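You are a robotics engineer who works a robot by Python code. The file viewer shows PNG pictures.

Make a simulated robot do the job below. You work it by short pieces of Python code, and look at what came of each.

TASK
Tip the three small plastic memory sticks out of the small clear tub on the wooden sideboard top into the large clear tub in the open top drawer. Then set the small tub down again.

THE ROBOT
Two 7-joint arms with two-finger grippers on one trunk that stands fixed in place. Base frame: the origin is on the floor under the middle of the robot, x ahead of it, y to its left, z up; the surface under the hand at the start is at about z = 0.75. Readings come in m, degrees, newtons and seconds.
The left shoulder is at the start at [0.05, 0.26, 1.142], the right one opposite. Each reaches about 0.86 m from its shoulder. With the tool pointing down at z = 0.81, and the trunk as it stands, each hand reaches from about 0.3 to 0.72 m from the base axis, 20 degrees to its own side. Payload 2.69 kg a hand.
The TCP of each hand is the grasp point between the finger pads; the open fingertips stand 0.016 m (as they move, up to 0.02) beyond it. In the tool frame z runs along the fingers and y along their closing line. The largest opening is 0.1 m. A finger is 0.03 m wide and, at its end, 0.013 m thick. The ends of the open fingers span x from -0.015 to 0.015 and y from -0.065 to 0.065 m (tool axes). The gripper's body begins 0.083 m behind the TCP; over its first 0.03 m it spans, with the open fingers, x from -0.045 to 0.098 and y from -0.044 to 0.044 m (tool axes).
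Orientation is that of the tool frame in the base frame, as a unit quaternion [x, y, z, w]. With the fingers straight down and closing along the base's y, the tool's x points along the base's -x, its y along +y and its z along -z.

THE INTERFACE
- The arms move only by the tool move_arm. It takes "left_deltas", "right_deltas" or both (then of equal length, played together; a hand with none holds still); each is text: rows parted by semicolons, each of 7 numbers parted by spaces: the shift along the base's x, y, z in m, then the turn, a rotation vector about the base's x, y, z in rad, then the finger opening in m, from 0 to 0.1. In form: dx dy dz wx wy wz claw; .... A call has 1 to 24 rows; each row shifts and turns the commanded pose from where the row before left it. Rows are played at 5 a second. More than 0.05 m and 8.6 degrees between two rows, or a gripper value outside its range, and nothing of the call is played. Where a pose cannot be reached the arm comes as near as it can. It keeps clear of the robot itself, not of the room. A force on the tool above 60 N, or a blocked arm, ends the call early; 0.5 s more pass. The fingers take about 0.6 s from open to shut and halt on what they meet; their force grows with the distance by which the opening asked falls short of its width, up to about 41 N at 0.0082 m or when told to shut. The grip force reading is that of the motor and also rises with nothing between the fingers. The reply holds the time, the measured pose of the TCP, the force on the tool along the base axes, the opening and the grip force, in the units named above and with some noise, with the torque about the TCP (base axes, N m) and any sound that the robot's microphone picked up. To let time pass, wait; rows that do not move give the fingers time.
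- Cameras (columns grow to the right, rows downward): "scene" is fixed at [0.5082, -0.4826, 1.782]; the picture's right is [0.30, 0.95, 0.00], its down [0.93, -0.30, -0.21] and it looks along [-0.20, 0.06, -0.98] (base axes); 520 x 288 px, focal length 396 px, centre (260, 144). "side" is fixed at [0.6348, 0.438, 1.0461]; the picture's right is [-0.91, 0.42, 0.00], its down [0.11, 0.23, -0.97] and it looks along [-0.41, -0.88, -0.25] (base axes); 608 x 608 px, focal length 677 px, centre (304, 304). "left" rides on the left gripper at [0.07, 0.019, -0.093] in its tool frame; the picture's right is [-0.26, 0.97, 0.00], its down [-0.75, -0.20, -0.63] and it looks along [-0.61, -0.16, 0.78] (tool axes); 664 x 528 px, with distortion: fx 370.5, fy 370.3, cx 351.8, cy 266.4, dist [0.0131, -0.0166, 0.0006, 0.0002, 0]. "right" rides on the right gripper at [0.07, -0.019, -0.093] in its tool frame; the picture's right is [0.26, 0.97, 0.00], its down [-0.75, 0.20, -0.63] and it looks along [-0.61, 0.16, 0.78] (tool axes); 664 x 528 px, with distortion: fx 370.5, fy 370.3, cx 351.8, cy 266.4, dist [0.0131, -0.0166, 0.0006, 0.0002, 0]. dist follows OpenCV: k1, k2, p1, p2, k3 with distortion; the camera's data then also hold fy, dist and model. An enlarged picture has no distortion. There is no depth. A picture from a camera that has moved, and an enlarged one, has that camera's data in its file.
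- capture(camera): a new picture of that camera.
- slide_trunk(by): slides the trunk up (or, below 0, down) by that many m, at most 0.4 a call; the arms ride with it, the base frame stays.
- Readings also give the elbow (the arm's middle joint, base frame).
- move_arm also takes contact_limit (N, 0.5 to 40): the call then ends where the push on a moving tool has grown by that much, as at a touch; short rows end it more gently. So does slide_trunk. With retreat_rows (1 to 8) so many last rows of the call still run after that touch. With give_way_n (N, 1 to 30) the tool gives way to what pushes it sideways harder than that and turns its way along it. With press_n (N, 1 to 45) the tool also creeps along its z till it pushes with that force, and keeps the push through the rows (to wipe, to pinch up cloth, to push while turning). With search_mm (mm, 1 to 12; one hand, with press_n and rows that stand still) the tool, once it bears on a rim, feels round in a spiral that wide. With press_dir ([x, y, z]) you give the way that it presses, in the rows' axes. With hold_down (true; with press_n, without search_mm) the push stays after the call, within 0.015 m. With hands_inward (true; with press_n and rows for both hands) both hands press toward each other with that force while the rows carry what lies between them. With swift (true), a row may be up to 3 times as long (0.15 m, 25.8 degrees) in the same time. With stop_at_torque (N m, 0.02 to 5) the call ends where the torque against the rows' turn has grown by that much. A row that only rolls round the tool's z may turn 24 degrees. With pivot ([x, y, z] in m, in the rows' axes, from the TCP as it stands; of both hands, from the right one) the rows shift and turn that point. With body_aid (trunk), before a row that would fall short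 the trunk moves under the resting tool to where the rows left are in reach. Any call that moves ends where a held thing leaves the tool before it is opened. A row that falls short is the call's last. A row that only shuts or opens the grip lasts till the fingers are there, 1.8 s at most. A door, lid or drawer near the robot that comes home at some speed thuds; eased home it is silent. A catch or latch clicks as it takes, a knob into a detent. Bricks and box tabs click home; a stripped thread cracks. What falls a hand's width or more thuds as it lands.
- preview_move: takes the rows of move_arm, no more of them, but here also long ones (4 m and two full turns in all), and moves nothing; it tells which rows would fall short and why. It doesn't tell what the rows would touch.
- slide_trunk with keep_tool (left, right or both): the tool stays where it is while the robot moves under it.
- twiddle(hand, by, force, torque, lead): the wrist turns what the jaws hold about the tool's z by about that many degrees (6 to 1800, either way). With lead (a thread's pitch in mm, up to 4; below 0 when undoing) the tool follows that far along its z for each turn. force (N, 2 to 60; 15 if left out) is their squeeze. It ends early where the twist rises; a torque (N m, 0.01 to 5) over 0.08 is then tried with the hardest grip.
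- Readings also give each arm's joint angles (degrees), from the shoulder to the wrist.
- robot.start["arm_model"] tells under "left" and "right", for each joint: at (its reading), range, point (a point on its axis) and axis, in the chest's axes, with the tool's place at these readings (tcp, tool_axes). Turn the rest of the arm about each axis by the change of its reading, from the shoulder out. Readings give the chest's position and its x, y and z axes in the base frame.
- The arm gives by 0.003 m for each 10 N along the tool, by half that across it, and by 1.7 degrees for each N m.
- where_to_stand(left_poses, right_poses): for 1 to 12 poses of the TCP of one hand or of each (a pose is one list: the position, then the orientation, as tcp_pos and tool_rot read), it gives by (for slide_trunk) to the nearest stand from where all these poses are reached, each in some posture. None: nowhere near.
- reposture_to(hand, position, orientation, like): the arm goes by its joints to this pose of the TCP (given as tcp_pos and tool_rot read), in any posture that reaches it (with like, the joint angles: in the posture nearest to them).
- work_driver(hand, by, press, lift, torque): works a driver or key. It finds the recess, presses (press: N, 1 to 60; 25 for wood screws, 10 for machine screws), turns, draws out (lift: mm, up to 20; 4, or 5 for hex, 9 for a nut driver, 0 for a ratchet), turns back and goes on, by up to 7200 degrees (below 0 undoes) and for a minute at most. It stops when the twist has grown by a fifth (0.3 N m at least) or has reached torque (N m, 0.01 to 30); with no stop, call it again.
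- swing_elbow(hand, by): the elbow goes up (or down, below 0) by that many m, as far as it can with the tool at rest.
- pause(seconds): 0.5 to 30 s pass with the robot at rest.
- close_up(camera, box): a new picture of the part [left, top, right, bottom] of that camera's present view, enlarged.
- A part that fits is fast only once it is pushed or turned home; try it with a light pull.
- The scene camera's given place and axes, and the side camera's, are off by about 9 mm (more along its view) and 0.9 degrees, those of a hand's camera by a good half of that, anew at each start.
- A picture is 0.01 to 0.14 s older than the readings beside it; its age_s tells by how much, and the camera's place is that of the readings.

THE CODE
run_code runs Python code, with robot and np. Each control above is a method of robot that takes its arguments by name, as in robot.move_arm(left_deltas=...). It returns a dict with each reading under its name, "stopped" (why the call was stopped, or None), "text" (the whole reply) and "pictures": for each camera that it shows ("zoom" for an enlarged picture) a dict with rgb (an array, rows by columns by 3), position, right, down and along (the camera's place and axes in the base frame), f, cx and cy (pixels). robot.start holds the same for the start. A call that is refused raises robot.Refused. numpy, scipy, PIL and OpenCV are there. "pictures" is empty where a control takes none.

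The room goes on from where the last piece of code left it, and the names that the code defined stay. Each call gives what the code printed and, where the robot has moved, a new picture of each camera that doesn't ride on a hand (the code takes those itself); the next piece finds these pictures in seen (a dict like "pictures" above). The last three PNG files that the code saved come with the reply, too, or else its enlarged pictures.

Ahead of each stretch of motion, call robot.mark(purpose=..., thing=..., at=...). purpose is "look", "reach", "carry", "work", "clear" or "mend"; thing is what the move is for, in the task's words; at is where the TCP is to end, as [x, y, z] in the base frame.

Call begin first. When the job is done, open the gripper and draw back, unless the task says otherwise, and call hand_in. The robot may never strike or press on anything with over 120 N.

Request:
begin()

```text
The code runs in /workdir/runs/start0.
time_s: 0.0
left_tcp_pos: [0.4431, -0.0477, 1.0957]
left_tool_rot: [0.001, 1.0, 0.0, 0.0]
left_force: [-0.4, -0.3, 0.2]
left_wrist_torque: [0.03, -0.02, 0.03]
left_width: 0.1002
left_grasp_force: 0.0
left_joint angles: [101.1, 2.0, -75.9, 80.1, 98.8, -106.0, 80.7]
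left_elbow: [0.3752, 0.2543, 1.2093]
right_tcp_pos: [0.3213, -0.4777, 1.0547]
right_tool_rot: [0.0, 1.0, 0.0, 0.001]
right_force: [0.6, 0.5, -0.3]
right_wrist_torque: [-0.02, -0.01, 0.04]
right_width: 0.0999
right_grasp_force: 0.1
right_joint angles: [18.6, 123.6, -18.8, 118.4, 119.7, -78.0, 14.2]
right_elbow: [0.0161, -0.5404, 1.3142]
trunk travel left (down, up): [-0.2, 0.123]
chest position: [-0.0012, -0.0004, 1.1417]
chest axes: [[1.0, 0.0002, 0.0], [-0.0002, 1.0, 0.0], [0.0, 0.0, 1.0]]
at 0 s; pictures: scene, side
```

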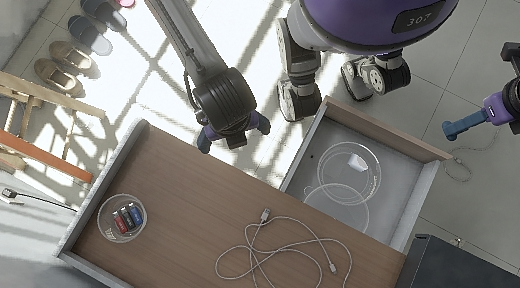

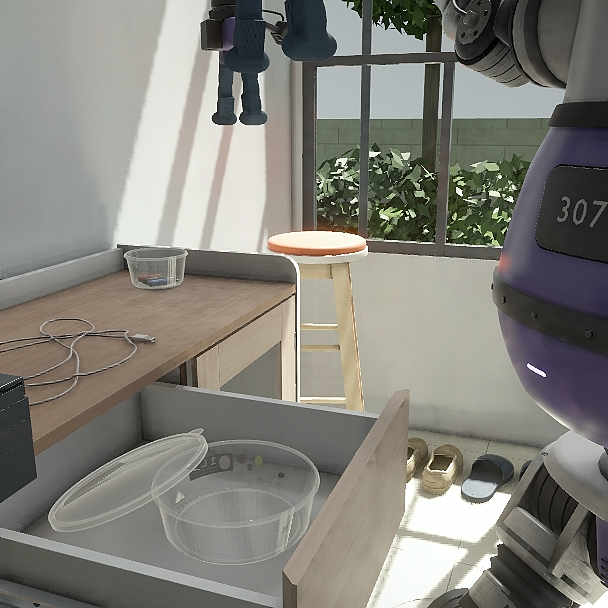

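```python
from PIL import Image
import json
print(robot.start.keys())
print(robot.start['arm_model'])
def sv(r,name,key='zoom'):
    p=r['pictures'][key]; Image.fromarray(p['rgb']).save(name); 
    print({k:v for k,v in p.items() if k!='rgb'}, p['rgb'].shape)
    return p
z1=sv(robot.close_up(camera='scene',box=[80,175,170,260]),'z1.png')
z2=sv(robot.close_up(camera='scene',box=[270,90,460,270]),'z2.png')
z3=sv(robot.close_up(camera='side',box=[100,220,220,320]),'z3.png')
```

```text
dict_keys(['stopped', 'text', 'time_s', 'left_tcp_pos', 'left_tool_rot', 'left_force', 'left_wrist_torque', 'left_width', 'left_grasp_force', 'left_joint angles', 'left_elbow', 'right_tcp_pos', 'right_tool_rot', 'right_force', 'right_wrist_torque', 'right_width', 'right_grasp_force', 'right_joint angles', 'right_elbow', 'trunk travel left (down, up)', 'chest position', 'chest axes', 'pictures', 'arm_model'])
{'left': {'at': [101.08, 1.96, -75.86, 80.07, 98.76, -106.02, 80.71], 'range': [[-66.0, 170.0], [-23.0, 147.0], [-147.0, 147.0], [2.0, 144.0], [-164.0, 164.0], [-115.0, 115.0], [-172.0, 172.0]], 'point': [[0.05, 0.1914, 0.0], [0.05, 0.26, 0.0], [0.1471, 0.2634, 0.019], [0.3734, 0.2519, 0.0683], [0.4086, 0.1587, 0.0994], [0.4423, -0.0477, 0.1594], [0.4423, -0.0477, 0.1044]], 'axis': [[0.0, -1.0, 0.0], [-0.1921, 0.0, 0.9814], [-0.9808, -0.0341, -0.192], [0.1945, -0.2442, -0.95], [-0.1549, 0.9487, -0.2756], [-0.9869, -0.1612, -0.0003], [-0.0002, -0.0005, 1.0]], 'slides': [False, False, False, False, False, False, False], 'tcp': [0.4424, -0.0476, -0.0456], 'tool_axes': [[-1.0, 0.0001, -0.0002], [0.0001, 1.0, 0.0005], [0.0002, 0.0005, -1.0]]}, 'right': {'at': [18.55, 123.59, -18.76, 118.39, 119.67, -77.99, 14.16], 'range': [[-66.0, 170.0], [-23.0, 147.0], [-147.0, 147.0], [2.0, 144.0], [-164.0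, 164.0], [-115.0, 115.0], [-172.0, 172.0]], 'point': [[0.05, -0.1914, 0.0], [0.05, -0.26, 0.0], [0.0326, -0.3425, 0.0519], [0.0116, -0.5385, 0.174], [0.1149, -0.5303, 0.1624], [0.3213, -0.4781, 0.1172], [0.3213, -0.4781, 0.0622]], 'axis': [[0.0, -1.0, 0.0], [-0.948, 0.0, -0.3182], [-0.176, -0.833, 0.5245], [0.054, 0.5239, 0.8501], [0.9484, 0.2396, -0.2079], [0.2449, -0.9696, -0.0004], [0.0001, 0.0004, -1.0]], 'slides': [False, False, False, False, False, False, False], 'tcp': [0.3213, -0.478, -0.0878], 'tool_axes': [[-1.0, -0.0003, -0.0001], [-0.0003, 1.0, 0.0004], [0.0001, 0.0004, -1.0]]}}
{'position': array([ 0.5082, -0.4826,  1.782 ]), 'right': array([0.3047, 0.9524, 0.    ]), 'down': array([ 0.931 , -0.2978, -0.2109]), 'along': array([-0.2009,  0.0643, -0.9775]), 'f': 1340.5, 'cx': 717.4, 'cy': -105.0, 'age_s': 0.076} (288, 520, 3)
{'position': array([ 0.5082, -0.4826,  1.782 ]), 'right': array([0.3047, 0.9524, 0.    ]), 'down': array([ 0.931 , -0.2978, -0.2109]), 'along': array([-0.2009,  0.0643, -0.9775]), 'f': 633.0, 'cx': 104.0, 'cy': 86.4, 'age_s': 0.076} (288, 520, 3)
{'position': array([0.6348, 0.438 , 1.0461]), 'right': array([-0.908,  0.419,  0.   ]), 'down': array([ 0.1065,  0.2307, -0.9672]), 'along': array([-0.4052, -0.8782, -0.2541]), 'f': 3428.3, 'cx': 1033.6, 'cy': 476.3, 'age_s': 0.103} (608, 608, 3)
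at 0 s; pictures: z1.png, z2.png, z3.png
```

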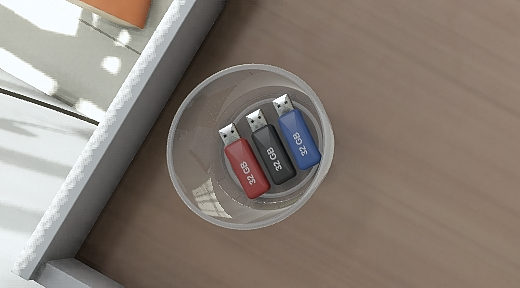

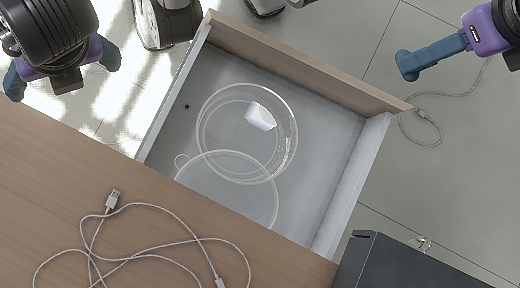

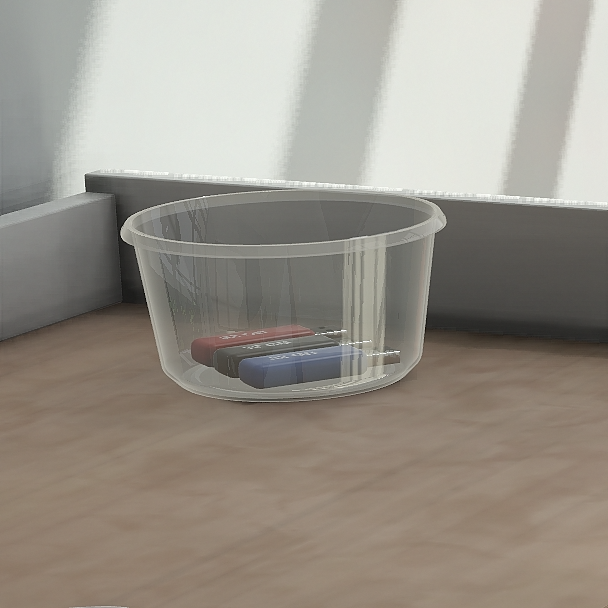

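```python
z4=sv(robot.close_up(camera='side',box=[30,370,350,608]),'z4.png')
z5=sv(robot.close_up(camera='scene',box=[295,130,405,245]),'z5.png')
cl=sv(robot.capture(camera='left'),'cl.png','left')
```

```text
{'position': array([0.6348, 0.438 , 1.0461]), 'right': array([-0.908,  0.419,  0.   ]), 'down': array([ 0.1065,  0.2307, -0.9672]), 'along': array([-0.4052, -0.8782, -0.2541]), 'f': 1285.6, 'cx': 520.6, 'cy': 30.4, 'age_s': 0.103} (608, 608, 3)
{'position': array([ 0.5082, -0.4826,  1.782 ]), 'right': array([0.3047, 0.9524, 0.    ]), 'down': array([ 0.931 , -0.2978, -0.2109]), 'along': array([-0.2009,  0.0643, -0.9775]), 'f': 990.8, 'cx': 34.6, 'cy': 35.1, 'age_s': 0.076} (288, 520, 3)
{'position': array([ 0.3731, -0.0284,  1.1893]), 'right': array([ 0.2577,  0.9662, -0.001 ]), 'down': array([ 0.7511, -0.1997,  0.6292]), 'along': array([ 0.6078, -0.163 , -0.7772]), 'f': 370.5, 'cx': 351.8, 'cy': 266.4, 'fy': 370.3, 'dist': array([ 0.0131, -0.0166,  0.0006,  0.0002,  0.    ]), 'model': 'radial', 'age_s': 0.079} (528, 664, 3)
at 0 s; pictures: z4.png, z5.png, cl.png
```

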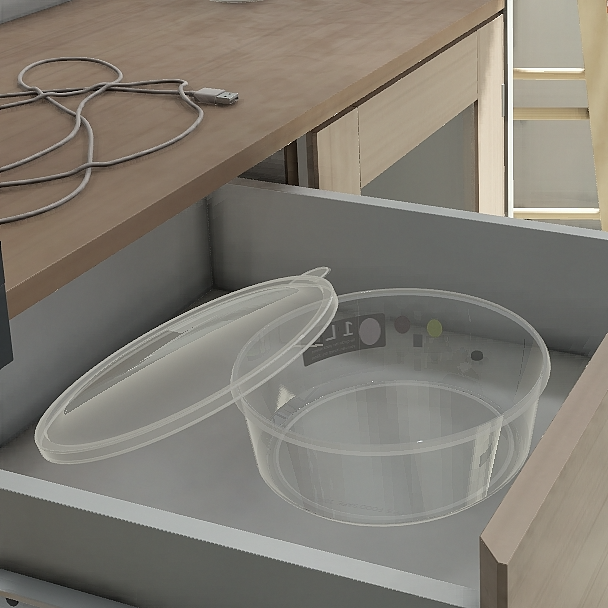

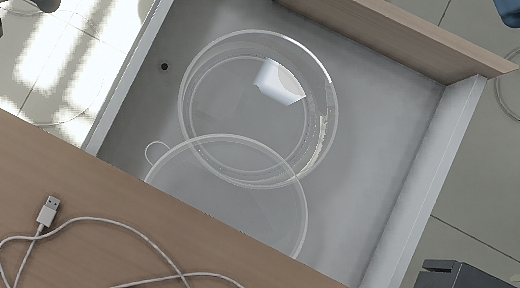

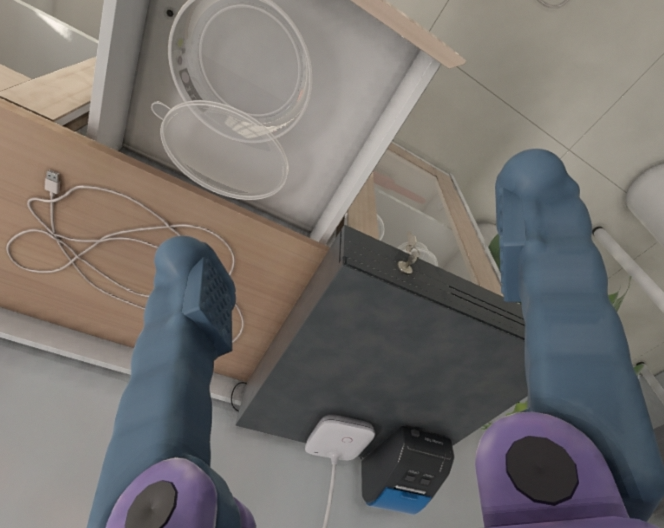

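```python
cr=sv(robot.capture(camera='right'),'cr.png','right')
S=robot.start['pictures']
for k in S: print(k,{a:b for a,b in S[k].items() if a!='rgb'})
Image.fromarray(S['scene']['rgb']).resize((1560,864),Image.LANCZOS).save('scene3.png')
```

```text
{'position': array([ 0.2491, -0.4948,  1.1471]), 'right': array([-0.2586,  0.966 ,  0.0013]), 'down': array([0.75  , 0.2   , 0.6305]), 'along': array([ 0.6087,  0.164 , -0.7762]), 'f': 370.5, 'cx': 351.8, 'cy': 266.4, 'fy': 370.3, 'dist': array([ 0.0131, -0.0166,  0.0006,  0.0002,  0.    ]), 'model': 'radial', 'age_s': 0.082} (528, 664, 3)
scene {'position': array([ 0.5082, -0.4826,  1.782 ]), 'right': array([0.3047, 0.9524, 0.    ]), 'down': array([ 0.931 , -0.2978, -0.2109]), 'along': array([-0.2009,  0.0643, -0.9775]), 'f': 395.6, 'cx': 260.0, 'cy': 144.0, 'age_s': 0.076}
right {'position': array([ 0.2491, -0.4948,  1.1471]), 'right': array([-0.2586,  0.966 ,  0.0013]), 'down': array([0.75  , 0.2   , 0.6305]), 'along': array([ 0.6087,  0.164 , -0.7762]), 'f': 370.5, 'cx': 351.8, 'cy': 266.4, 'fy': 370.3, 'dist': array([ 0.0131, -0.0166,  0.0006,  0.0002,  0.    ]), 'model': 'radial', 'age_s': 0.082}
left {'position': array([ 0.3731, -0.0284,  1.1893]), 'right': array([ 0.2577,  0.9662, -0.001 ]), 'down': array([ 0.7511, -0.1997,  0.6292]), 'along': array([ 0.6078, -0.163 , -0.7772]), 'f': 370.5, 'cx': 351.8, 'cy': 266.4, 'fy': 370.3, 'dist': array([ 0.0131, -0.0166,  0.0006,  0.0002,  0.    ]), 'model': 'radial', 'age_s': 0.079}
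side {'position': array([0.6348, 0.438 , 1.0461]), 'right': array([-0.908,  0.419,  0.   ]), 'down': array([ 0.1065,  0.2307, -0.9672]), 'along': array([-0.4052, -0.8782, -0.2541]), 'f': 676.6, 'cx': 304.0, 'cy': 304.0, 'age_s': 0.103}
at 0 s; pictures: cr.png, scene3.png
```

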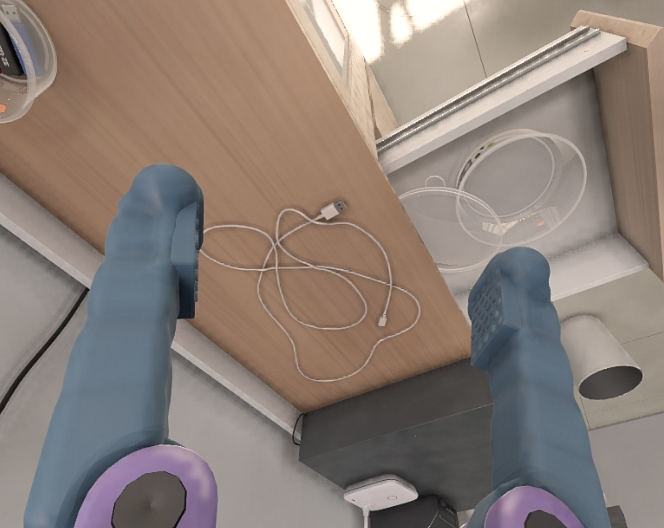

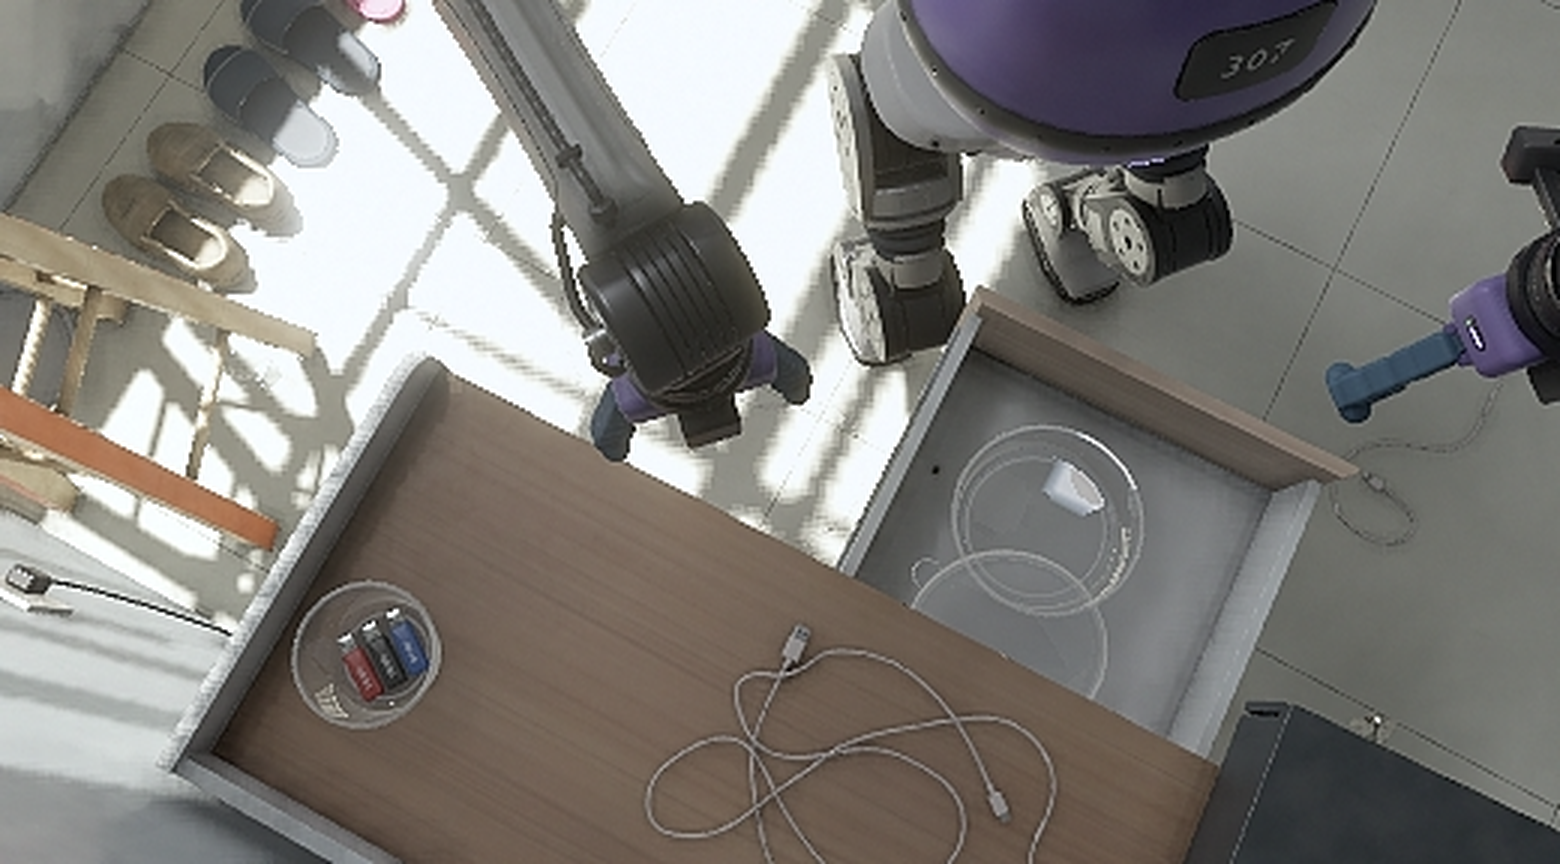

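```python
import cv2
from scipy.spatial.transform import Rotation as R
from scipy.optimize import least_squares
def ray(p,u,v):
    if 'dist' in p and p.get('dist') is not None:
        K=np.array([[p['f'],0,p['cx']],[0,p.get('fy',p['f']),p['cy']],[0,0,1]])
        x,y=cv2.undistortPoints(np.array([[[u,v]]],float),K,np.array(p['dist'])).ravel()
    else:
        x,y=(u-p['cx'])/p['f'],(v-p['cy'])/p['f']
    d=x*np.array(p['right'])+y*np.array(p['down'])+np.array(p['along'])
    return np.array(p['position']),d/np.linalg.norm(d)
def proj(p,X):
    X=np.atleast_2d(X)-np.array(p['position'])
    c=np.stack([X@p['right'],X@p['down'],X@p['along']],1)
    if 'dist' in p and p.get('dist') is not None:
        K=np.array([[p['f'],0,p['cx']],[0,p.get('fy',p['f']),p['cy']],[0,0,1]])
        return cv2.projectPoints(c,np.zeros(3),np.zeros(3),K,np.array(p['dist']))[0].reshape(-1,2)
    return np.stack([p['f']*c[:,0]/c[:,2]+p['cx'],p['f']*c[:,1]/c[:,2]+p['cy']],1)
def tri(*obs):
    A=np.zeros((3,3));b=np.zeros(3);L=[]
    for p,u,v in obs:
        o,d=ray(p,u,v);M=np.eye(3)-np.outer(d,d);A+=M;b+=M@o;L.append((o,M))
    X=np.linalg.solve(A,b)
    return X.round(4),[round(float(np.linalg.norm(M@(X-o))),4) for o,M in L]
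def onz(p,u,v,z):
    o,d=ray(p,u,v);return (o+d*(z-o[2])/d[2]).round(4)
sc,sd=S['scene'],S['side']
print('small rim',tri((z1,250.5,146.5),(z3,283,224)))
print('usb plug',tri((z2,115,192),(z4,236,97),(cl,53,172),(cr,344,205)))
print('usb plug h',tri((cl,53,172),(cr,344,205)))
print('big rim',tri((z5,258.5,109),(z4,390,371),(cr,521,188)))
print('lid tab',tri((z5,156,152),(z4,318,272),(cl,159,109),(cr,435,183)))
print('drawer front corner R', tri((z2,210,10),(sd,409,390),(cr,578,12)))
print('drawer front corner L', tri((z2,414,107),(sd,297,583),(cl,464,62)))
for z in (0.74,0.75,0.76):
  print(z,[onz(sc,u/3,v/3,z) for u,v in [(447,372),(840,572),(1215,765),(215,755)]])
```

```text
small rim (array([ 0.3759, -0.7875,  0.8188]), [0.007, 0.007])
usb plug (array([ 0.463 , -0.4454,  0.7615]), [0.0074, 0.012, 0.0096, 0.0011])
usb plug h (array([ 0.4701, -0.4452,  0.7507]), [0.0005, 0.0005])
big rim (array([ 0.4294, -0.1954,  0.6675]), [0.0087, 0.0051, 0.005])
lid tab (array([ 0.4438, -0.319 ,  0.6772]), [0.0059, 0.0126, 0.0077, 0.004])
drawer front corner R (array([ 0.2101, -0.2255,  0.7166]), [0.033, 0.0263, 0.0467])
drawer front corner L (array([0.4794, 0.069 , 0.7421]), [0.0063, 0.0087, 0.0029])
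0.74 [array([ 0.1488, -0.6851,  0.74  ]), array([ 0.4295, -0.4022,  0.74  ]), array([ 0.6811, -0.1511,  0.74  ]), array([ 0.415, -0.956,  0.74 ])]
0.75 [array([ 0.1523, -0.6831,  0.75  ]), array([ 0.4303, -0.403 ,  0.75  ]), array([ 0.6794, -0.1543,  0.75  ]), array([ 0.4159, -0.9514,  0.75  ])]
0.76 [array([ 0.1557, -0.6812,  0.76  ]), array([ 0.431 , -0.4038,  0.76  ]), array([ 0.6778, -0.1574,  0.76  ]), array([ 0.4168, -0.9469,  0.76  ])]
at 0 s; pictures: none, as the robot has not moved
```

```python
z6=sv(robot.close_up(camera='right',box=[370,0,664,300]),'z6.png')
z7=sv(robot.close_up(camera='left',box=[80,0,480,260]),'z7.png')
z8=sv(robot.close_up(camera='side',box=[120,330,430,608]),'z8.png')
```

```text
{'position': array([ 0.2491, -0.4948,  1.1471]), 'right': array([-0.2586,  0.966 ,  0.0013]), 'down': array([0.75  , 0.2   , 0.6305]), 'along': array([ 0.6087,  0.164 , -0.7762]), 'f': 639.8, 'cx': 44.0, 'cy': 465.4, 'age_s': 0.082} (524, 664, 3)
{'position': array([ 0.3731, -0.0284,  1.1893]), 'right': array([ 0.2577,  0.9662, -0.001 ]), 'down': array([ 0.7511, -0.1997,  0.6292]), 'along': array([ 0.6078, -0.163 , -0.7772]), 'f': 612.6, 'cx': 452.2, 'cy': 469.2, 'age_s': 0.079} (524, 664, 3)
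{'position': array([0.6348, 0.438 , 1.0461]), 'right': array([-0.908,  0.419,  0.   ]), 'down': array([ 0.1065,  0.2307, -0.9672]), 'along': array([-0.4052, -0.8782, -0.2541]), 'f': 1327.1, 'cx': 360.9, 'cy': 11.8, 'age_s': 0.103} (608, 608, 3)
at 0 s; pictures: z6.png, z7.png, z8.png
```

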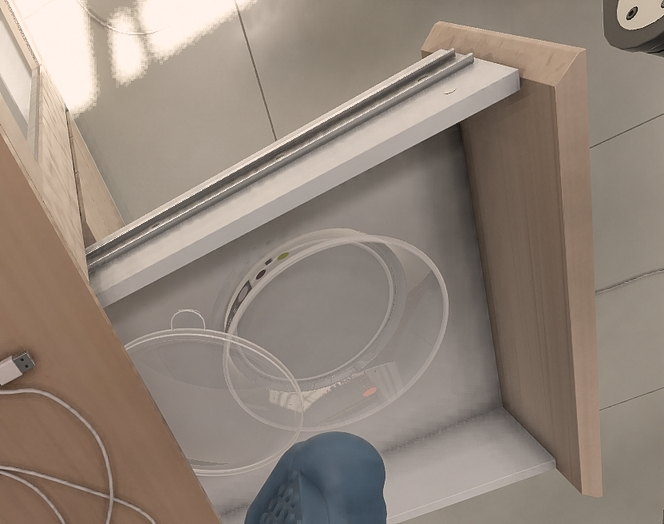

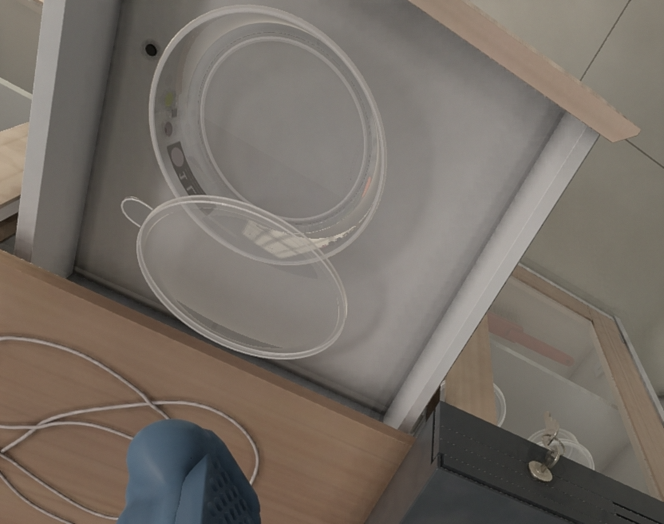

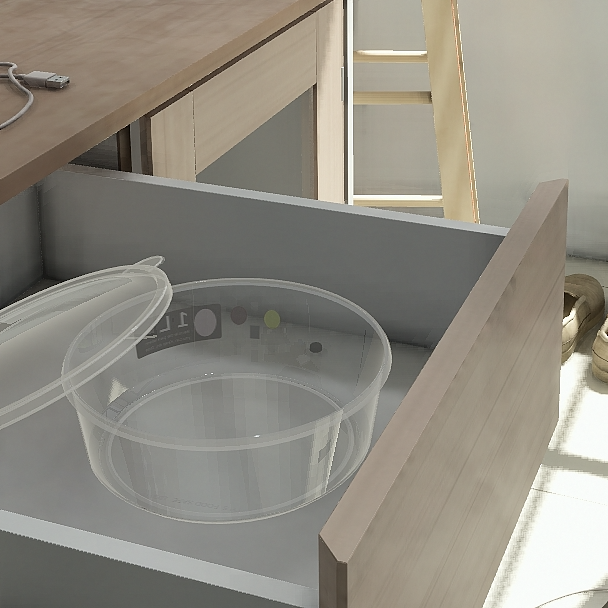

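```python
z9=sv(robot.close_up(camera='side',box=[180,0,360,140]),'z9.png')
z10=sv(robot.close_up(camera='scene',box=[160,50,300,170]),'z10.png')
z11=sv(robot.close_up(camera='right',box=[0,0,160,130]),'z11.png')
```

```text
{'position': array([0.6348, 0.438 , 1.0461]), 'right': array([-0.908,  0.419,  0.   ]), 'down': array([ 0.1065,  0.2307, -0.9672]), 'along': array([-0.4052, -0.8782, -0.2541]), 'f': 2285.5, 'cx': 418.8, 'cy': 1026.8, 'age_s': 0.103} (608, 608, 3)
{'position': array([ 0.5082, -0.4826,  1.782 ]), 'right': array([0.3047, 0.9524, 0.    ]), 'down': array([ 0.931 , -0.2978, -0.2109]), 'along': array([-0.2009,  0.0643, -0.9775]), 'f': 949.5, 'cx': 332.0, 'cy': 225.6, 'age_s': 0.076} (288, 520, 3)
{'position': array([ 0.2491, -0.4948,  1.1471]), 'right': array([-0.2586,  0.966 ,  0.0013]), 'down': array([0.75  , 0.2   , 0.6305]), 'along': array([ 0.6087,  0.164 , -0.7762]), 'f': 1432.1, 'cx': 1391.5, 'cy': 1050.3, 'age_s': 0.082} (524, 664, 3)
at 0 s; pictures: z9.png, z10.png, z11.png
```

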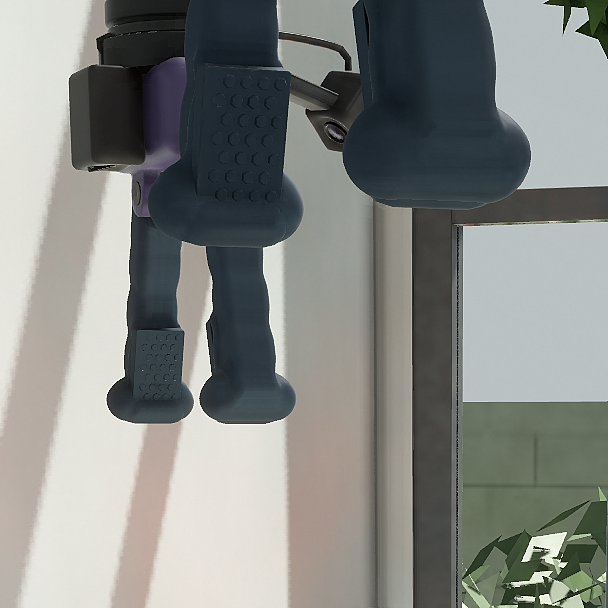

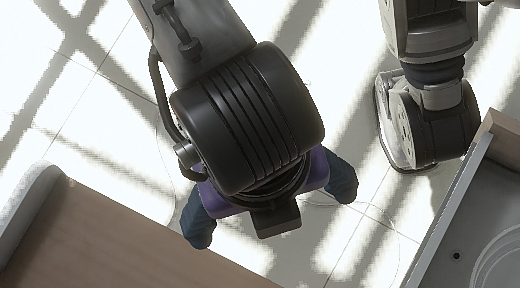

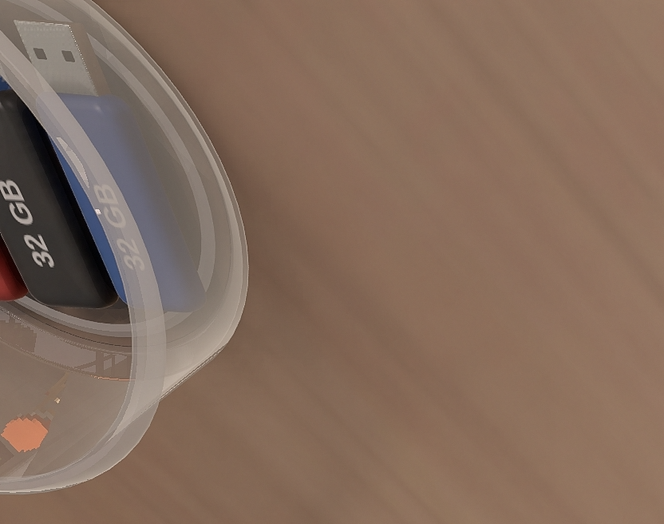

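```python
cams={'scene':[sc,z1,z2,z5,z10],'side':[sd,z3,z4,z8,z9],'left':[cl,z7],'right':[cr,z6,z11]}
def camof(p):
    for k,v in cams.items():
        if any(p is q for q in v): return k
names=list(cams)
def adj(p,x):
    i=names.index(camof(p)); t=x[6*i:6*i+3]; r=R.from_rotvec(x[6*i+3:6*i+6])
    q=dict(p); q['position']=np.array(p['position'])+t
    for k in('right','down','along'): q[k]=r.apply(np.array(p[k],float))
    return q
pts={
 'plug':[(z5,54,198),(z4,237,97),(cl,53,171),(z6,30,359)],
 'plugback':[(z5,42,224),(z4,196,95),(cl,52,193),(cr,322,214)],
 'dot':[(z5,164.5,66.5),(z7,151,50)],
 'tab':[(z5,150,144),(z4,328,269),(z7,124,200),(z6,187,310)],
 'sideR_in':[(z6,519,91),(z8,505,236),(z10,492,137)],
 'frontR_out':[(z6,585,49),(z8,568,180),(z10,489,108)],
 'frontL_out':[(z6,601,496),(z8,347,562),(z7,640,131),(z2,414,107)],
 'green':[(z8,272,319),(z6,284,256),(z7,170,99)],
 'micro':[(sc,333.5,271),(cr,382,326)],
}
fix=[(z9,150,423,[0.3213,-0.4777-0.0575,1.0547-0.016]),(z9,247,423,[0.3213,-0.4777+0.0575,1.0547-0.016]),
     (z9,226,246,[0.4431,-0.0477-0.0575,1.0957-0.016]),(z9,436,206,[0.4431,-0.0477+0.0575,1.0957-0.016])]
def circ(c,r,n=360):
    a=np.linspace(0,2*np.pi,n,endpoint=False); return np.stack([c[0]+r*np.cos(a),c[1]+r*np.sin(a),np.full(n,c[2])],1)
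def cdist(q,c,r,uv):
    P=proj(q,circ(c,r,720)); out=[]
    for u in uv:
        d=np.linalg.norm(P-u,axis=1); i=d.argmin(); t=P[(i+1)%720]-P[i-1]; t/=np.linalg.norm(t)
        out.append(t[0]*(u[1]-P[i,1])-t[1]*(u[0]-P[i,0]))
    return np.array(out)
big=[(z5,[(178,108),(258,29),(339,108),(258,189)]),(z8,[(62,375),(392,355),(240,278),(215,448)]),(z7,[(149,110),(245,5),(386,165),(290,265)]),(z6,[(223,350),(447,305),(365,233),(305,431)])]
small=[(z1,[(166,150),(335,140),(255,64),(247,230)]),(z3,[(120,233),(446,218),(290,190),(270,252)]),(z11,[(163,340),(20,492),(100,175),(140,450)])]
pn=list(pts)
x0=np.concatenate([np.zeros(24)]+[tri(*pts[k])[0] for k in pn]+[[0.43,-0.195,0.667,0.09],[0.376,-0.787,0.815,0.06]])
def res(x):
    r=[]
    for i,k in enumerate(names):
        s=1 if k in('scene','side') else 0.55
        r+=list(x[6*i:6*i+3]/(0.006*s))+list(x[6*i+3:6*i+6]/(np.radians(0.55)*s))
    for j,k in enumerate(pn):
        X=x[24+3*j:27+3*j]
        for p,u,v in pts[k]:
            r+=list((proj(adj(p,x),X)[0]-[u,v])/p['f']/0.002)
    for p,u,v,X in fix: r+=list((proj(adj(p,x),np.array(X))[0]-[u,v])/p['f']/0.003)
    for L,c in((big,x[-8:-4]),(small,x[-4:])):
        for p,uv in L: r+=list(cdist(adj(p,x),c[:3],c[3],np.array(uv,float))/p['f']/0.002)
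    return np.array(r)
sol=least_squares(res,x0,loss='soft_l1',x_scale=0.01); xb=sol.x
print(xb[:24].reshape(4,6).round(4))
for j,k in enumerate(pn): print(k,xb[24+3*j:27+3*j].round(4))
print('big',xb[-8:-4].round(4),'small',xb[-4:].round(4))
print(res(xb).round(1))
```

```text
[[-0.0015  0.0022 -0.0075 -0.0008  0.0009  0.003 ]
 [ 0.008   0.0002 -0.0055  0.0029 -0.0046  0.0021]
 [-0.0032 -0.0006  0.0037 -0.0015  0.0036 -0.005 ]
 [-0.0014  0.0001 -0.0008 -0.0009 -0.0004  0.0012]]
plug [ 0.4634 -0.4461  0.7562]
plugback [ 0.4859 -0.4683  0.755 ]
dot [ 0.3508 -0.2699  0.615 ]
tab [ 0.4361 -0.3247  0.6698]
sideR_in [ 0.2391 -0.1974  0.6999]
frontR_out [ 0.2132 -0.1975  0.7313]
frontL_out [0.4804 0.0697 0.7316]
green [ 0.3834 -0.2603  0.6459]
micro [ 0.6552 -0.3371  0.7583]
big [ 0.434  -0.1952  0.6667  0.0903] small [ 0.3805 -0.7881  0.8098  0.0579]
[-0.3  0.4 -1.2 -0.1  0.1  0.3  1.3  0.  -0.9  0.3 -0.5  0.2 -1.  -0.2
  1.1 -0.3  0.7 -0.9 -0.4  0.  -0.2 -0.2 -0.1  0.2  0.5 -0.3 -0.8  0.3
 -0.3  1.4  0.5 -1.3 -0.6  0.9  0.5 -0.1  0.1 -2.2 -0.2  1.3  0.1  0.2
 -0.  -0.1 -0.2  0.3 -1.2 -0.3  0.1  0.1  0.5 -0.7 -0.5  0.2  9.3 -0.4
  0.4 -0.4 -0.1 -0.1 -0.2 -0.   0.4 -0.2  0.2 -0.1 -0.3  0.1  0.1  0.1
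 -0.6 -0.3  0.3 -0.2 -0.2  0.1  0.2 -0.   1.  -0.5 -0.6 -0.   0.7 -0.4
  0.2 -0.3  0.5  0.1 -0.5  0.3 -0.3  0.6  0.6 -0.2  0.2  0.2  0.9  0.1
 -0.4 -0.2 -0.1 -0.1 -0.2 -0.9  1.   0.5  1.   0.9 -0.2  0.1 -0.2  0.4
  0.4  0.1  0.1 -3.  -1.2  1.3]
at 0 s; pictures: none, as the robot has not moved
```

```python
A=lambda p:adj(p,xb)
U=np.array([1,1,0])/2**.5; N=np.array([1,-1,0])/2**.5
un=lambda X:np.array([X@U,X@N,X[2]]).round(4)
print('big',un(xb[-8:-5]),'small',un(xb[-4:-1]))
for j,k in enumerate(pn): print(k,un(xb[24+3*j:27+3*j]))
print('top edge',[un(onz(A(sc),u/3,v/3,0.752)) for u,v in [(447,372),(840,572),(1215,765),(215,755)]])
print('upstand R top', [un(onz(A(z1),u,v,0.81)) for u,v in [(13,270),(30,278),(192,0),(172,0)]])
print('upstand corner',un(tri((A(z1),13,270),(A(z3),85,174))[0]),tri((A(z1),13,270),(A(z3),85,174)))
print('back upstand',un(tri((A(z1),47,260),(A(z3),114,193))[0]))
print('drawer sides',[un(onz(A(z7),u,v,0.70)) for u,v in [(567,112),(598,133),(385,420),(410,432),(62,0),(35,255)]])
print('small base', [onz(A(z3),u,v,0.752) for u,v in [(290,402)]], )
# lid circle fit
lid=[(z4,[(35,437),(337,297),(170,322),(200,420),(80,458),(290,277)]),(z7,[(137,245),(200,196),(347,310),(280,359),(180,320),(300,240)]),(z6,[(190,329),(302,415),(230,474),(270,360)]),(z5,[(220,134),(308,215),(160,165),(280,160)])]
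def lidc(y):
    P=circ([0,0,0],y[5],720); return R.from_rotvec([y[3],y[4],0]).apply(P)+y[:3]
def lres(y):
    o=[]
    for p,uv in lid:
        P=proj(A(p),lidc(y))
        o+=[np.linalg.norm(P-np.array(u),axis=1).min()/p['f']/0.002 for u in uv]
    return o
ys=least_squares(lres,[0.52,-0.28,0.65,0.2,0.2,0.09],x_scale=0.01);print(ys.x.round(3),np.round(ys.fun,1))
Lc=lidc(ys.x); i=Lc[:,2].argmax(); print('lid top',Lc[i],un(Lc[i]), 'min dist to big centre',np.linalg.norm(Lc[:,:2]-xb[-8:-6],axis=1).min())
# small tub base circle
base=[(z3,[(162,368),(423,357),(290,402)]),(z1,[(332,150)]),(z11,[(247,280),(200,120)])]
def bres(y):
    o=[]
    for p,uv in base: o+=list(cdist(A(p),[xb[-4],xb[-3],y[0]],y[1],np.array(uv,float))/p['f']/0.002)
    return o
b=least_squares(bres,[0.755,0.048],x_scale=0.01);print(b.x,b.fun.round(1))
z12=sv(robot.close_up(camera='side',box=[112,238,200,298]),'z12.png')
```

```text
big [0.1689 0.4449 0.6667] small [-0.2881  0.8263  0.8098]
plug [0.0122 0.6431 0.7562]
plugback [0.0124 0.6747 0.755 ]
dot [0.0572 0.4389 0.615 ]
tab [0.0787 0.5379 0.6698]
sideR_in [0.0295 0.3087 0.6999]
frontR_out [0.0111 0.2904 0.7313]
frontL_out [0.3889 0.2904 0.7316]
green [0.0871 0.4552 0.6459]
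micro [0.225  0.7017 0.7583]
top edge [array([-0.373 ,  0.5901,  0.752 ]), array([0.0182, 0.5875, 0.752 ]), array([0.3668, 0.5868, 0.752 ]), array([-0.3752,  0.9629,  0.752 ])]
upstand R top [array([-0.3899,  0.9748,  0.81  ]), array([-0.3764,  0.9739,  0.81  ]), array([-0.3804,  0.7574,  0.81  ]), array([-0.3932,  0.764 ,  0.81  ])]
upstand corner [-0.3915  0.9803  0.8011] (array([ 0.4164, -0.97  ,  0.8011]), [0.0036, 0.0036])
back upstand [-0.3782  0.962   0.7964]
drawer sides [array([0.3465, 0.3073, 0.7   ]), array([0.3736, 0.3069, 0.7   ]), array([0.3497, 0.6066, 0.7   ]), array([0.3773, 0.6071, 0.7   ]), array([0.0286, 0.4173, 0.7   ]), array([0.0342, 0.6027, 0.7   ])]
small base [array([ 0.3901, -0.748 ,  0.752 ])]
[ 0.536 -0.274  0.651  0.222  0.315  0.095] [0.6 0.8 0.4 2.1 0.3 1.3 1.  2.  0.3 0.2 0.3 2.7 1.  0.5 1.  1.7 0.8 0.4
 2.2 0.6]
lid top [ 0.46436988 -0.22366103  0.68704821] [0.1702 0.4865 0.687 ] min dist to big centre 0.041313156633042344
[0.75559959 0.04465844] [ 0.7  1.4  1.1 -1.1 -0.6  0.6]
{'position': array([0.6348, 0.438 , 1.0461]), 'right': array([-0.908,  0.419,  0.   ]), 'down': array([ 0.1065,  0.2307, -0.9672]), 'along': array([-0.4052, -0.8782, -0.2541]), 'f': 4674.9, 'cx': 1326.5, 'cy': 552.7, 'age_s': 0.103} (608, 608, 3)
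at 0 s; pictures: z12.png
```

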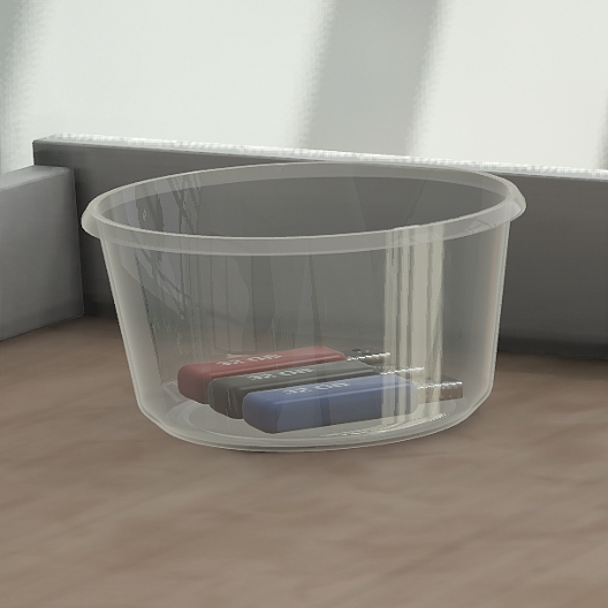

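```python
Z=np.array([0,0,1.])
def B(u,n,z): return u*U+n*N+z*Z
def toolR(tilt):  # tool z swings from down toward +U by tilt (deg); tool x=-N
    R0=R.from_matrix(np.stack([-N,U,-Z],1))
    ax=np.cross(-Z,U)
    return R.from_rotvec(ax*np.radians(tilt))*R0
print(toolR(0).as_matrix().round(2),toolR(90).as_matrix().round(2))
def rows_from(p0,R0,poses):
    out=[];p,r=np.array(p0),R0
    for q,s,w in poses:
        d=q-p;rv=(s*r.inv()).as_rotvec()
        out.append(' '.join(f'{v:.5f}' for v in [*d,*rv,w]));p,r=q,s
    return '; '.join(out)
st=robot.start
p0=np.array(st['right_tcp_pos']);R0=R.from_quat(st['right_tool_rot'])
Cs=xb[-4:-1].copy()
G=Cs+0.0525*U-0.014*Z
print(G)
# tub frame: lip point relative to TCP when upright
LEAN=8
def pour_pose(theta,lip):
    rot=R.from_rotvec(np.cross(-Z,U)*np.radians(theta))
    rel=G-(Cs-0.057*U)
    return lip+rot.apply(rel),toolR(theta-LEAN)
poses=[(G-toolR(-LEAN).apply([0,0,0.08]),toolR(-LEAN),0.04),(G,toolR(-LEAN),0.04),(G+0.06*Z,toolR(-LEAN),0.0)]
for th,l in [(10,B(-0.15,0.62,0.87)),(30,B(0.02,0.47,0.83)),(55,B(0.15,0.43,0.75)),(75,B(0.185,0.425,0.71)),(95,B(0.19,0.425,0.70)),(115,B(0.19,0.425,0.705)),(130,B(0.19,0.425,0.74))]:
    poses.append((*pour_pose(th,l),0.0))
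r=robot.preview_move(right_deltas=rows_from(p0,R0,poses));print(r['text']);print(r.keys())
```

```text
[[-0.71  0.71  0.  ]
 [ 0.71  0.71  0.  ]
 [ 0.    0.   -1.  ]] [[-0.71  0.    0.71]
 [ 0.71 -0.    0.71]
 [ 0.    1.    0.  ]]
[ 0.4176727  -0.75093063  0.79577719]
every row is in reach
dict_keys(['stopped', 'text', 'every row is in reach', 'pictures'])
at 0 s; pictures: scene, side
```

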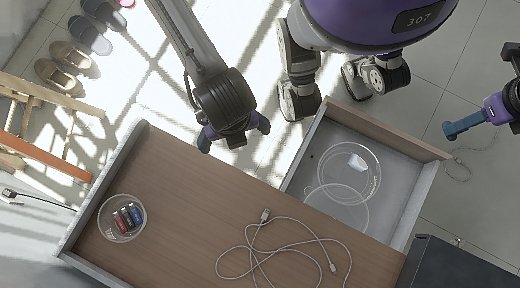

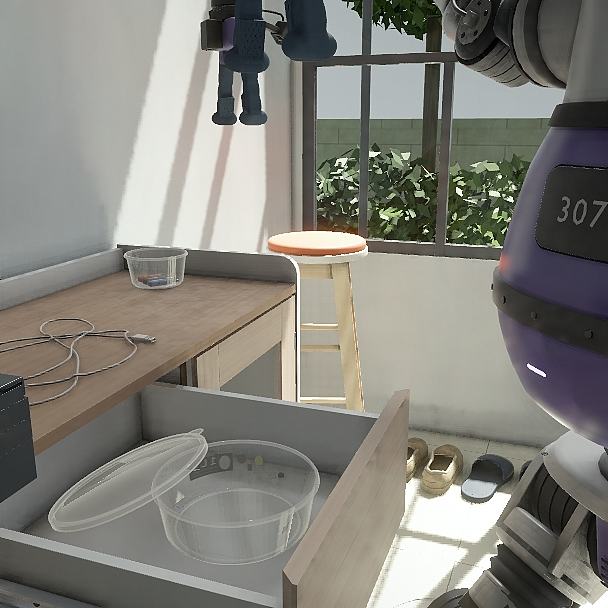

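```python
M=st['arm_model']['right'];chest=np.array(st['chest position'])
def fk(q,chest=chest):
    Rr=np.eye(3);t=np.zeros(3);P=[]
    for i in range(7):
        a=np.array(M['axis'][i]);a=a/np.linalg.norm(a);p=np.array(M['point'][i])
        P.append(Rr@p+t+chest)
        Ri=R.from_rotvec(a*np.radians(q[i]-M['at'][i])).as_matrix()
        t=t+Rr@(p-Ri@p);Rr=Rr@Ri
    return Rr@np.array(M['tcp'])+t+chest,R.from_matrix(Rr@np.array(M['tool_axes']).T),np.array(P)
rg=np.array(M['range'])
def ik(p,r,q0):
    def f(q):
        a,b,_=fk(q);return np.concatenate([(a-p)*1000,(b*r.inv()).as_rotvec()*300,(q-q0)*0.02])
    s=least_squares(f,np.clip(q0,rg[:,0]+3.1,rg[:,1]-3.1),bounds=(rg[:,0]+3,rg[:,1]-3));return s.x,np.linalg.norm(s.fun[:6])
from scipy.spatial.transform import Slerp
q=np.array(M['at']);pp,rr=p0,R0
for p,r_,w in poses:
    sl=Slerp([0,1],R.concatenate([rr,r_]))
    for s in np.linspace(0,1,7)[1:]:
        q,e=ik(pp+(p-pp)*s,sl(s),q)
    P=fk(q)[2];print(q.round(0),round(e,1),'tcp',un(p).round(3),'elbow',P[3].round(2),'wrist',un(P[5]).round(3))
    pp,rr=p,r_
```

```text
[-63. 122.   8.  47. 138. -65.  12.] 0.1 tcp [-0.224  0.826  0.875] elbow [ 0.22 -0.54  1.2 ] wrist [-0.196  0.826  1.078]
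[-63. 121.  -0.  57. 140. -50.  14.] 32.8 tcp [-0.236  0.826  0.796] elbow [ 0.21 -0.54  1.2 ] wrist [-0.212  0.792  1.015]
[-63. 123.  -0.  48. 145. -60.  10.] 5.9 tcp [-0.236  0.826  0.856] elbow [ 0.22 -0.54  1.21] wrist [-0.208  0.82   1.061]
[-36. 143. -12. 107. 143. -32.  44.] 0.0 tcp [-0.04   0.62   0.875] elbow [ 0.22 -0.46  1.34] wrist [-0.047  0.62   1.08 ]
[-45. 142.  14. 127.  81. -17. 121.] 0.0 tcp [0.122 0.47  0.873] elbow [ 0.25 -0.46  1.31] wrist [0.045 0.47  1.063]
[-63. 137.  32. 123.  25. -17. 169.] 51.1 tcp [0.224 0.43  0.832] elbow [ 0.28 -0.48  1.24] wrist [0.078 0.451 1.021]
[-63. 119.  32. 128.   9. -11. 169.] 127.4 tcp [0.227 0.425 0.812] elbow [ 0.21 -0.54  1.2 ] wrist [0.018 0.466 1.021]
[ -9.  41. -26. 110. -34.  13. 154.] 0.0 tcp [0.194 0.425 0.81 ] elbow [ 0.02 -0.47  0.89] wrist [-0.01   0.425  0.821]
[-18.  24. -11.  98. -26.  44. 137.] 0.0 tcp [0.156 0.425 0.81 ] elbow [-0.03 -0.39  0.85] wrist [-0.04   0.425  0.75 ]
[-18.  19.  -7.  93. -20.  61. 132.] 0.0 tcp [0.13  0.425 0.833] elbow [-0.03 -0.36  0.84] wrist [-0.044  0.425  0.724]
at 0 s; pictures: none, as the robot has not moved
```

```python
mid=rg.mean(1);half=(rg[:,1]-rg[:,0])/2
def ik(p,r,q0):
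    def f(q):
        a,b,_=fk(q);return np.concatenate([(a-p)*1000,(b*r.inv()).as_rotvec()*300,(q-q0)*0.02,((q-mid)/half)**3*1.0])
    s=least_squares(f,np.clip(q0,rg[:,0]+3.1,rg[:,1]-3.1),bounds=(rg[:,0]+3,rg[:,1]-3));return s.x,np.linalg.norm(s.fun[:6])
def sim(poses,q,pp,rr,n=6):
  for p,r_,w in poses:
    sl=Slerp([0,1],R.concatenate([rr,r_]));mx=0
    for s in np.linspace(0,1,n+1)[1:]:
        q1,e=ik(pp+(p-pp)*s,sl(s),q);mx=max(mx,abs(q1-q).max());q=q1
    P=fk(q)[2];print(q.round(0),round(e,1),round(mx),'tcp',un(p).round(3),'elbow',P[3].round(2),'wrist',un(P[5]).round(3))
    pp,rr=p,r_
sim(poses,np.array(M['at']),p0,R0)
```

```text
[-63. 122.   8.  47. 137. -65.  13.] 0.1 22 tcp [-0.224  0.826  0.875] elbow [ 0.21 -0.54  1.2 ] wrist [-0.196  0.826  1.078]
[-63. 121.  -0.  57. 140. -50.  14.] 32.8 8 tcp [-0.236  0.826  0.796] elbow [ 0.21 -0.54  1.2 ] wrist [-0.212  0.792  1.015]
[-63. 123.   0.  48. 145. -60.  10.] 5.9 2 tcp [-0.236  0.826  0.856] elbow [ 0.22 -0.54  1.21] wrist [-0.208  0.82   1.061]
[-35. 115.   8. 107. 105. -56.  67.] 0.0 13 tcp [-0.04   0.62   0.875] elbow [ 0.15 -0.56  1.25] wrist [-0.047  0.62   1.08 ]
[-52. 128.  27. 127.  80. -32. 116.] 0.0 12 tcp [0.122 0.47  0.873] elbow [ 0.23 -0.51  1.26] wrist [0.045 0.47  1.063]
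[-63. 137.  32. 123.  25. -17. 169.] 51.1 21 tcp [0.224 0.43  0.832] elbow [ 0.28 -0.48  1.24] wrist [0.078 0.451 1.021]
[-63. 119.  32. 128.   9. -11. 169.] 127.4 3 tcp [0.227 0.425 0.812] elbow [ 0.21 -0.54  1.2 ] wrist [0.018 0.466 1.021]
[ -8.  43. -28. 110. -26.  12. 146.] 0.0 57 tcp [0.194 0.425 0.81 ] elbow [ 0.03 -0.48  0.89] wrist [-0.01   0.425  0.821]
[-13.  38. -26.  98.   2.  41. 115.] 0.0 9 tcp [0.156 0.425 0.81 ] elbow [ 0.01 -0.46  0.88] wrist [-0.04   0.425  0.75 ]
[-10.  39. -32.  93.  13.  60. 106.] 0.0 3 tcp [0.13  0.425 0.833] elbow [ 0.02 -0.46  0.88] wrist [-0.044  0.425  0.724]
at 0 s; pictures: none, as the robot has not moved
```

```python
def ease(n): 
    t=np.linspace(0,1,n+1)[1:];return 0.5-0.5*np.cos(np.pi*t)
def bez(P,s):
    P=[np.array(p,float) for p in P]
    while len(P)>1: P=[(1-s)*a+s*b for a,b in zip(P[:-1],P[1:])]
    return P[0]
def cur(r): return np.array(r['right_tcp_pos']),R.from_quat(r['right_tool_rot'])
def show(r):
    print(r['stopped'],{k[6:]:v for k,v in r.items() if k.startswith('right_')},r['time_s'],r.get('chest position'))
Rg=toolR(-LEAN);zt=Rg.apply([0,0,1])
pre=G-0.065*zt
sl=Slerp([0,1],R.concatenate([R0,Rg]))
ps=[(bez([p0,pre-0.11*zt,pre],s),sl(s),0.1+(0.04-0.1)*s) for s in ease(14)]
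rows=rows_from(p0,R0,ps)
pv=robot.preview_move(right_deltas=rows);print(pv['text'])
if 'every row is in reach' in pv['text']:
    robot.mark(purpose='reach',thing='small clear tub',at=G.round(3).tolist())
    r=robot.move_arm(right_deltas=rows);show(r);print(pre)
    c1=sv(robot.capture(camera='right'),'c1.png','right')
    s1=sv(robot.close_up(camera='side',box=[105,170,225,300]),'s1.png')
```

```text
every row is in reach
None {'tcp_pos': [0.4237, -0.7458, 0.8598], 'tool_rot': [0.381, 0.922, -0.066, -0.027], 'force': [0.1, -0.3, 0.3], 'wrist_torque': [0.01, 0.0, 0.03], 'width': 0.0395, 'grasp_force': 0.2, 'joint angles': [-65.7, 121.9, 8.1, 45.6, 138.7, -64.2, 11.5], 'elbow': [0.2204, -0.538, 1.1943]} 3.3 [-0.0001, 0.001, 1.1388]
[ 0.42406936 -0.74453396  0.86014462]
{'position': array([ 0.3696, -0.6998,  0.954 ]), 'right': array([ 0.4917,  0.8601, -0.136 ]), 'down': array([ 0.7338, -0.3252,  0.5965]), 'along': array([ 0.4688, -0.393 , -0.791 ]), 'f': 370.5, 'cx': 351.8, 'cy': 266.4, 'fy': 370.3, 'dist': array([ 0.0131, -0.0166,  0.0006,  0.0002,  0.    ]), 'model': 'radial', 'age_s': 0.096} (528, 664, 3)
{'position': array([0.6348, 0.438 , 1.0461]), 'right': array([-0.908,  0.419,  0.   ]), 'down': array([ 0.1065,  0.2307, -0.9672]), 'along': array([-0.4052, -0.8782, -0.2541]), 'f': 3164.6, 'cx': 954.1, 'cy': 626.7, 'age_s': 0.084} (608, 608, 3)
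at 3 s; pictures: scene, side, c1.png, s1.png
```

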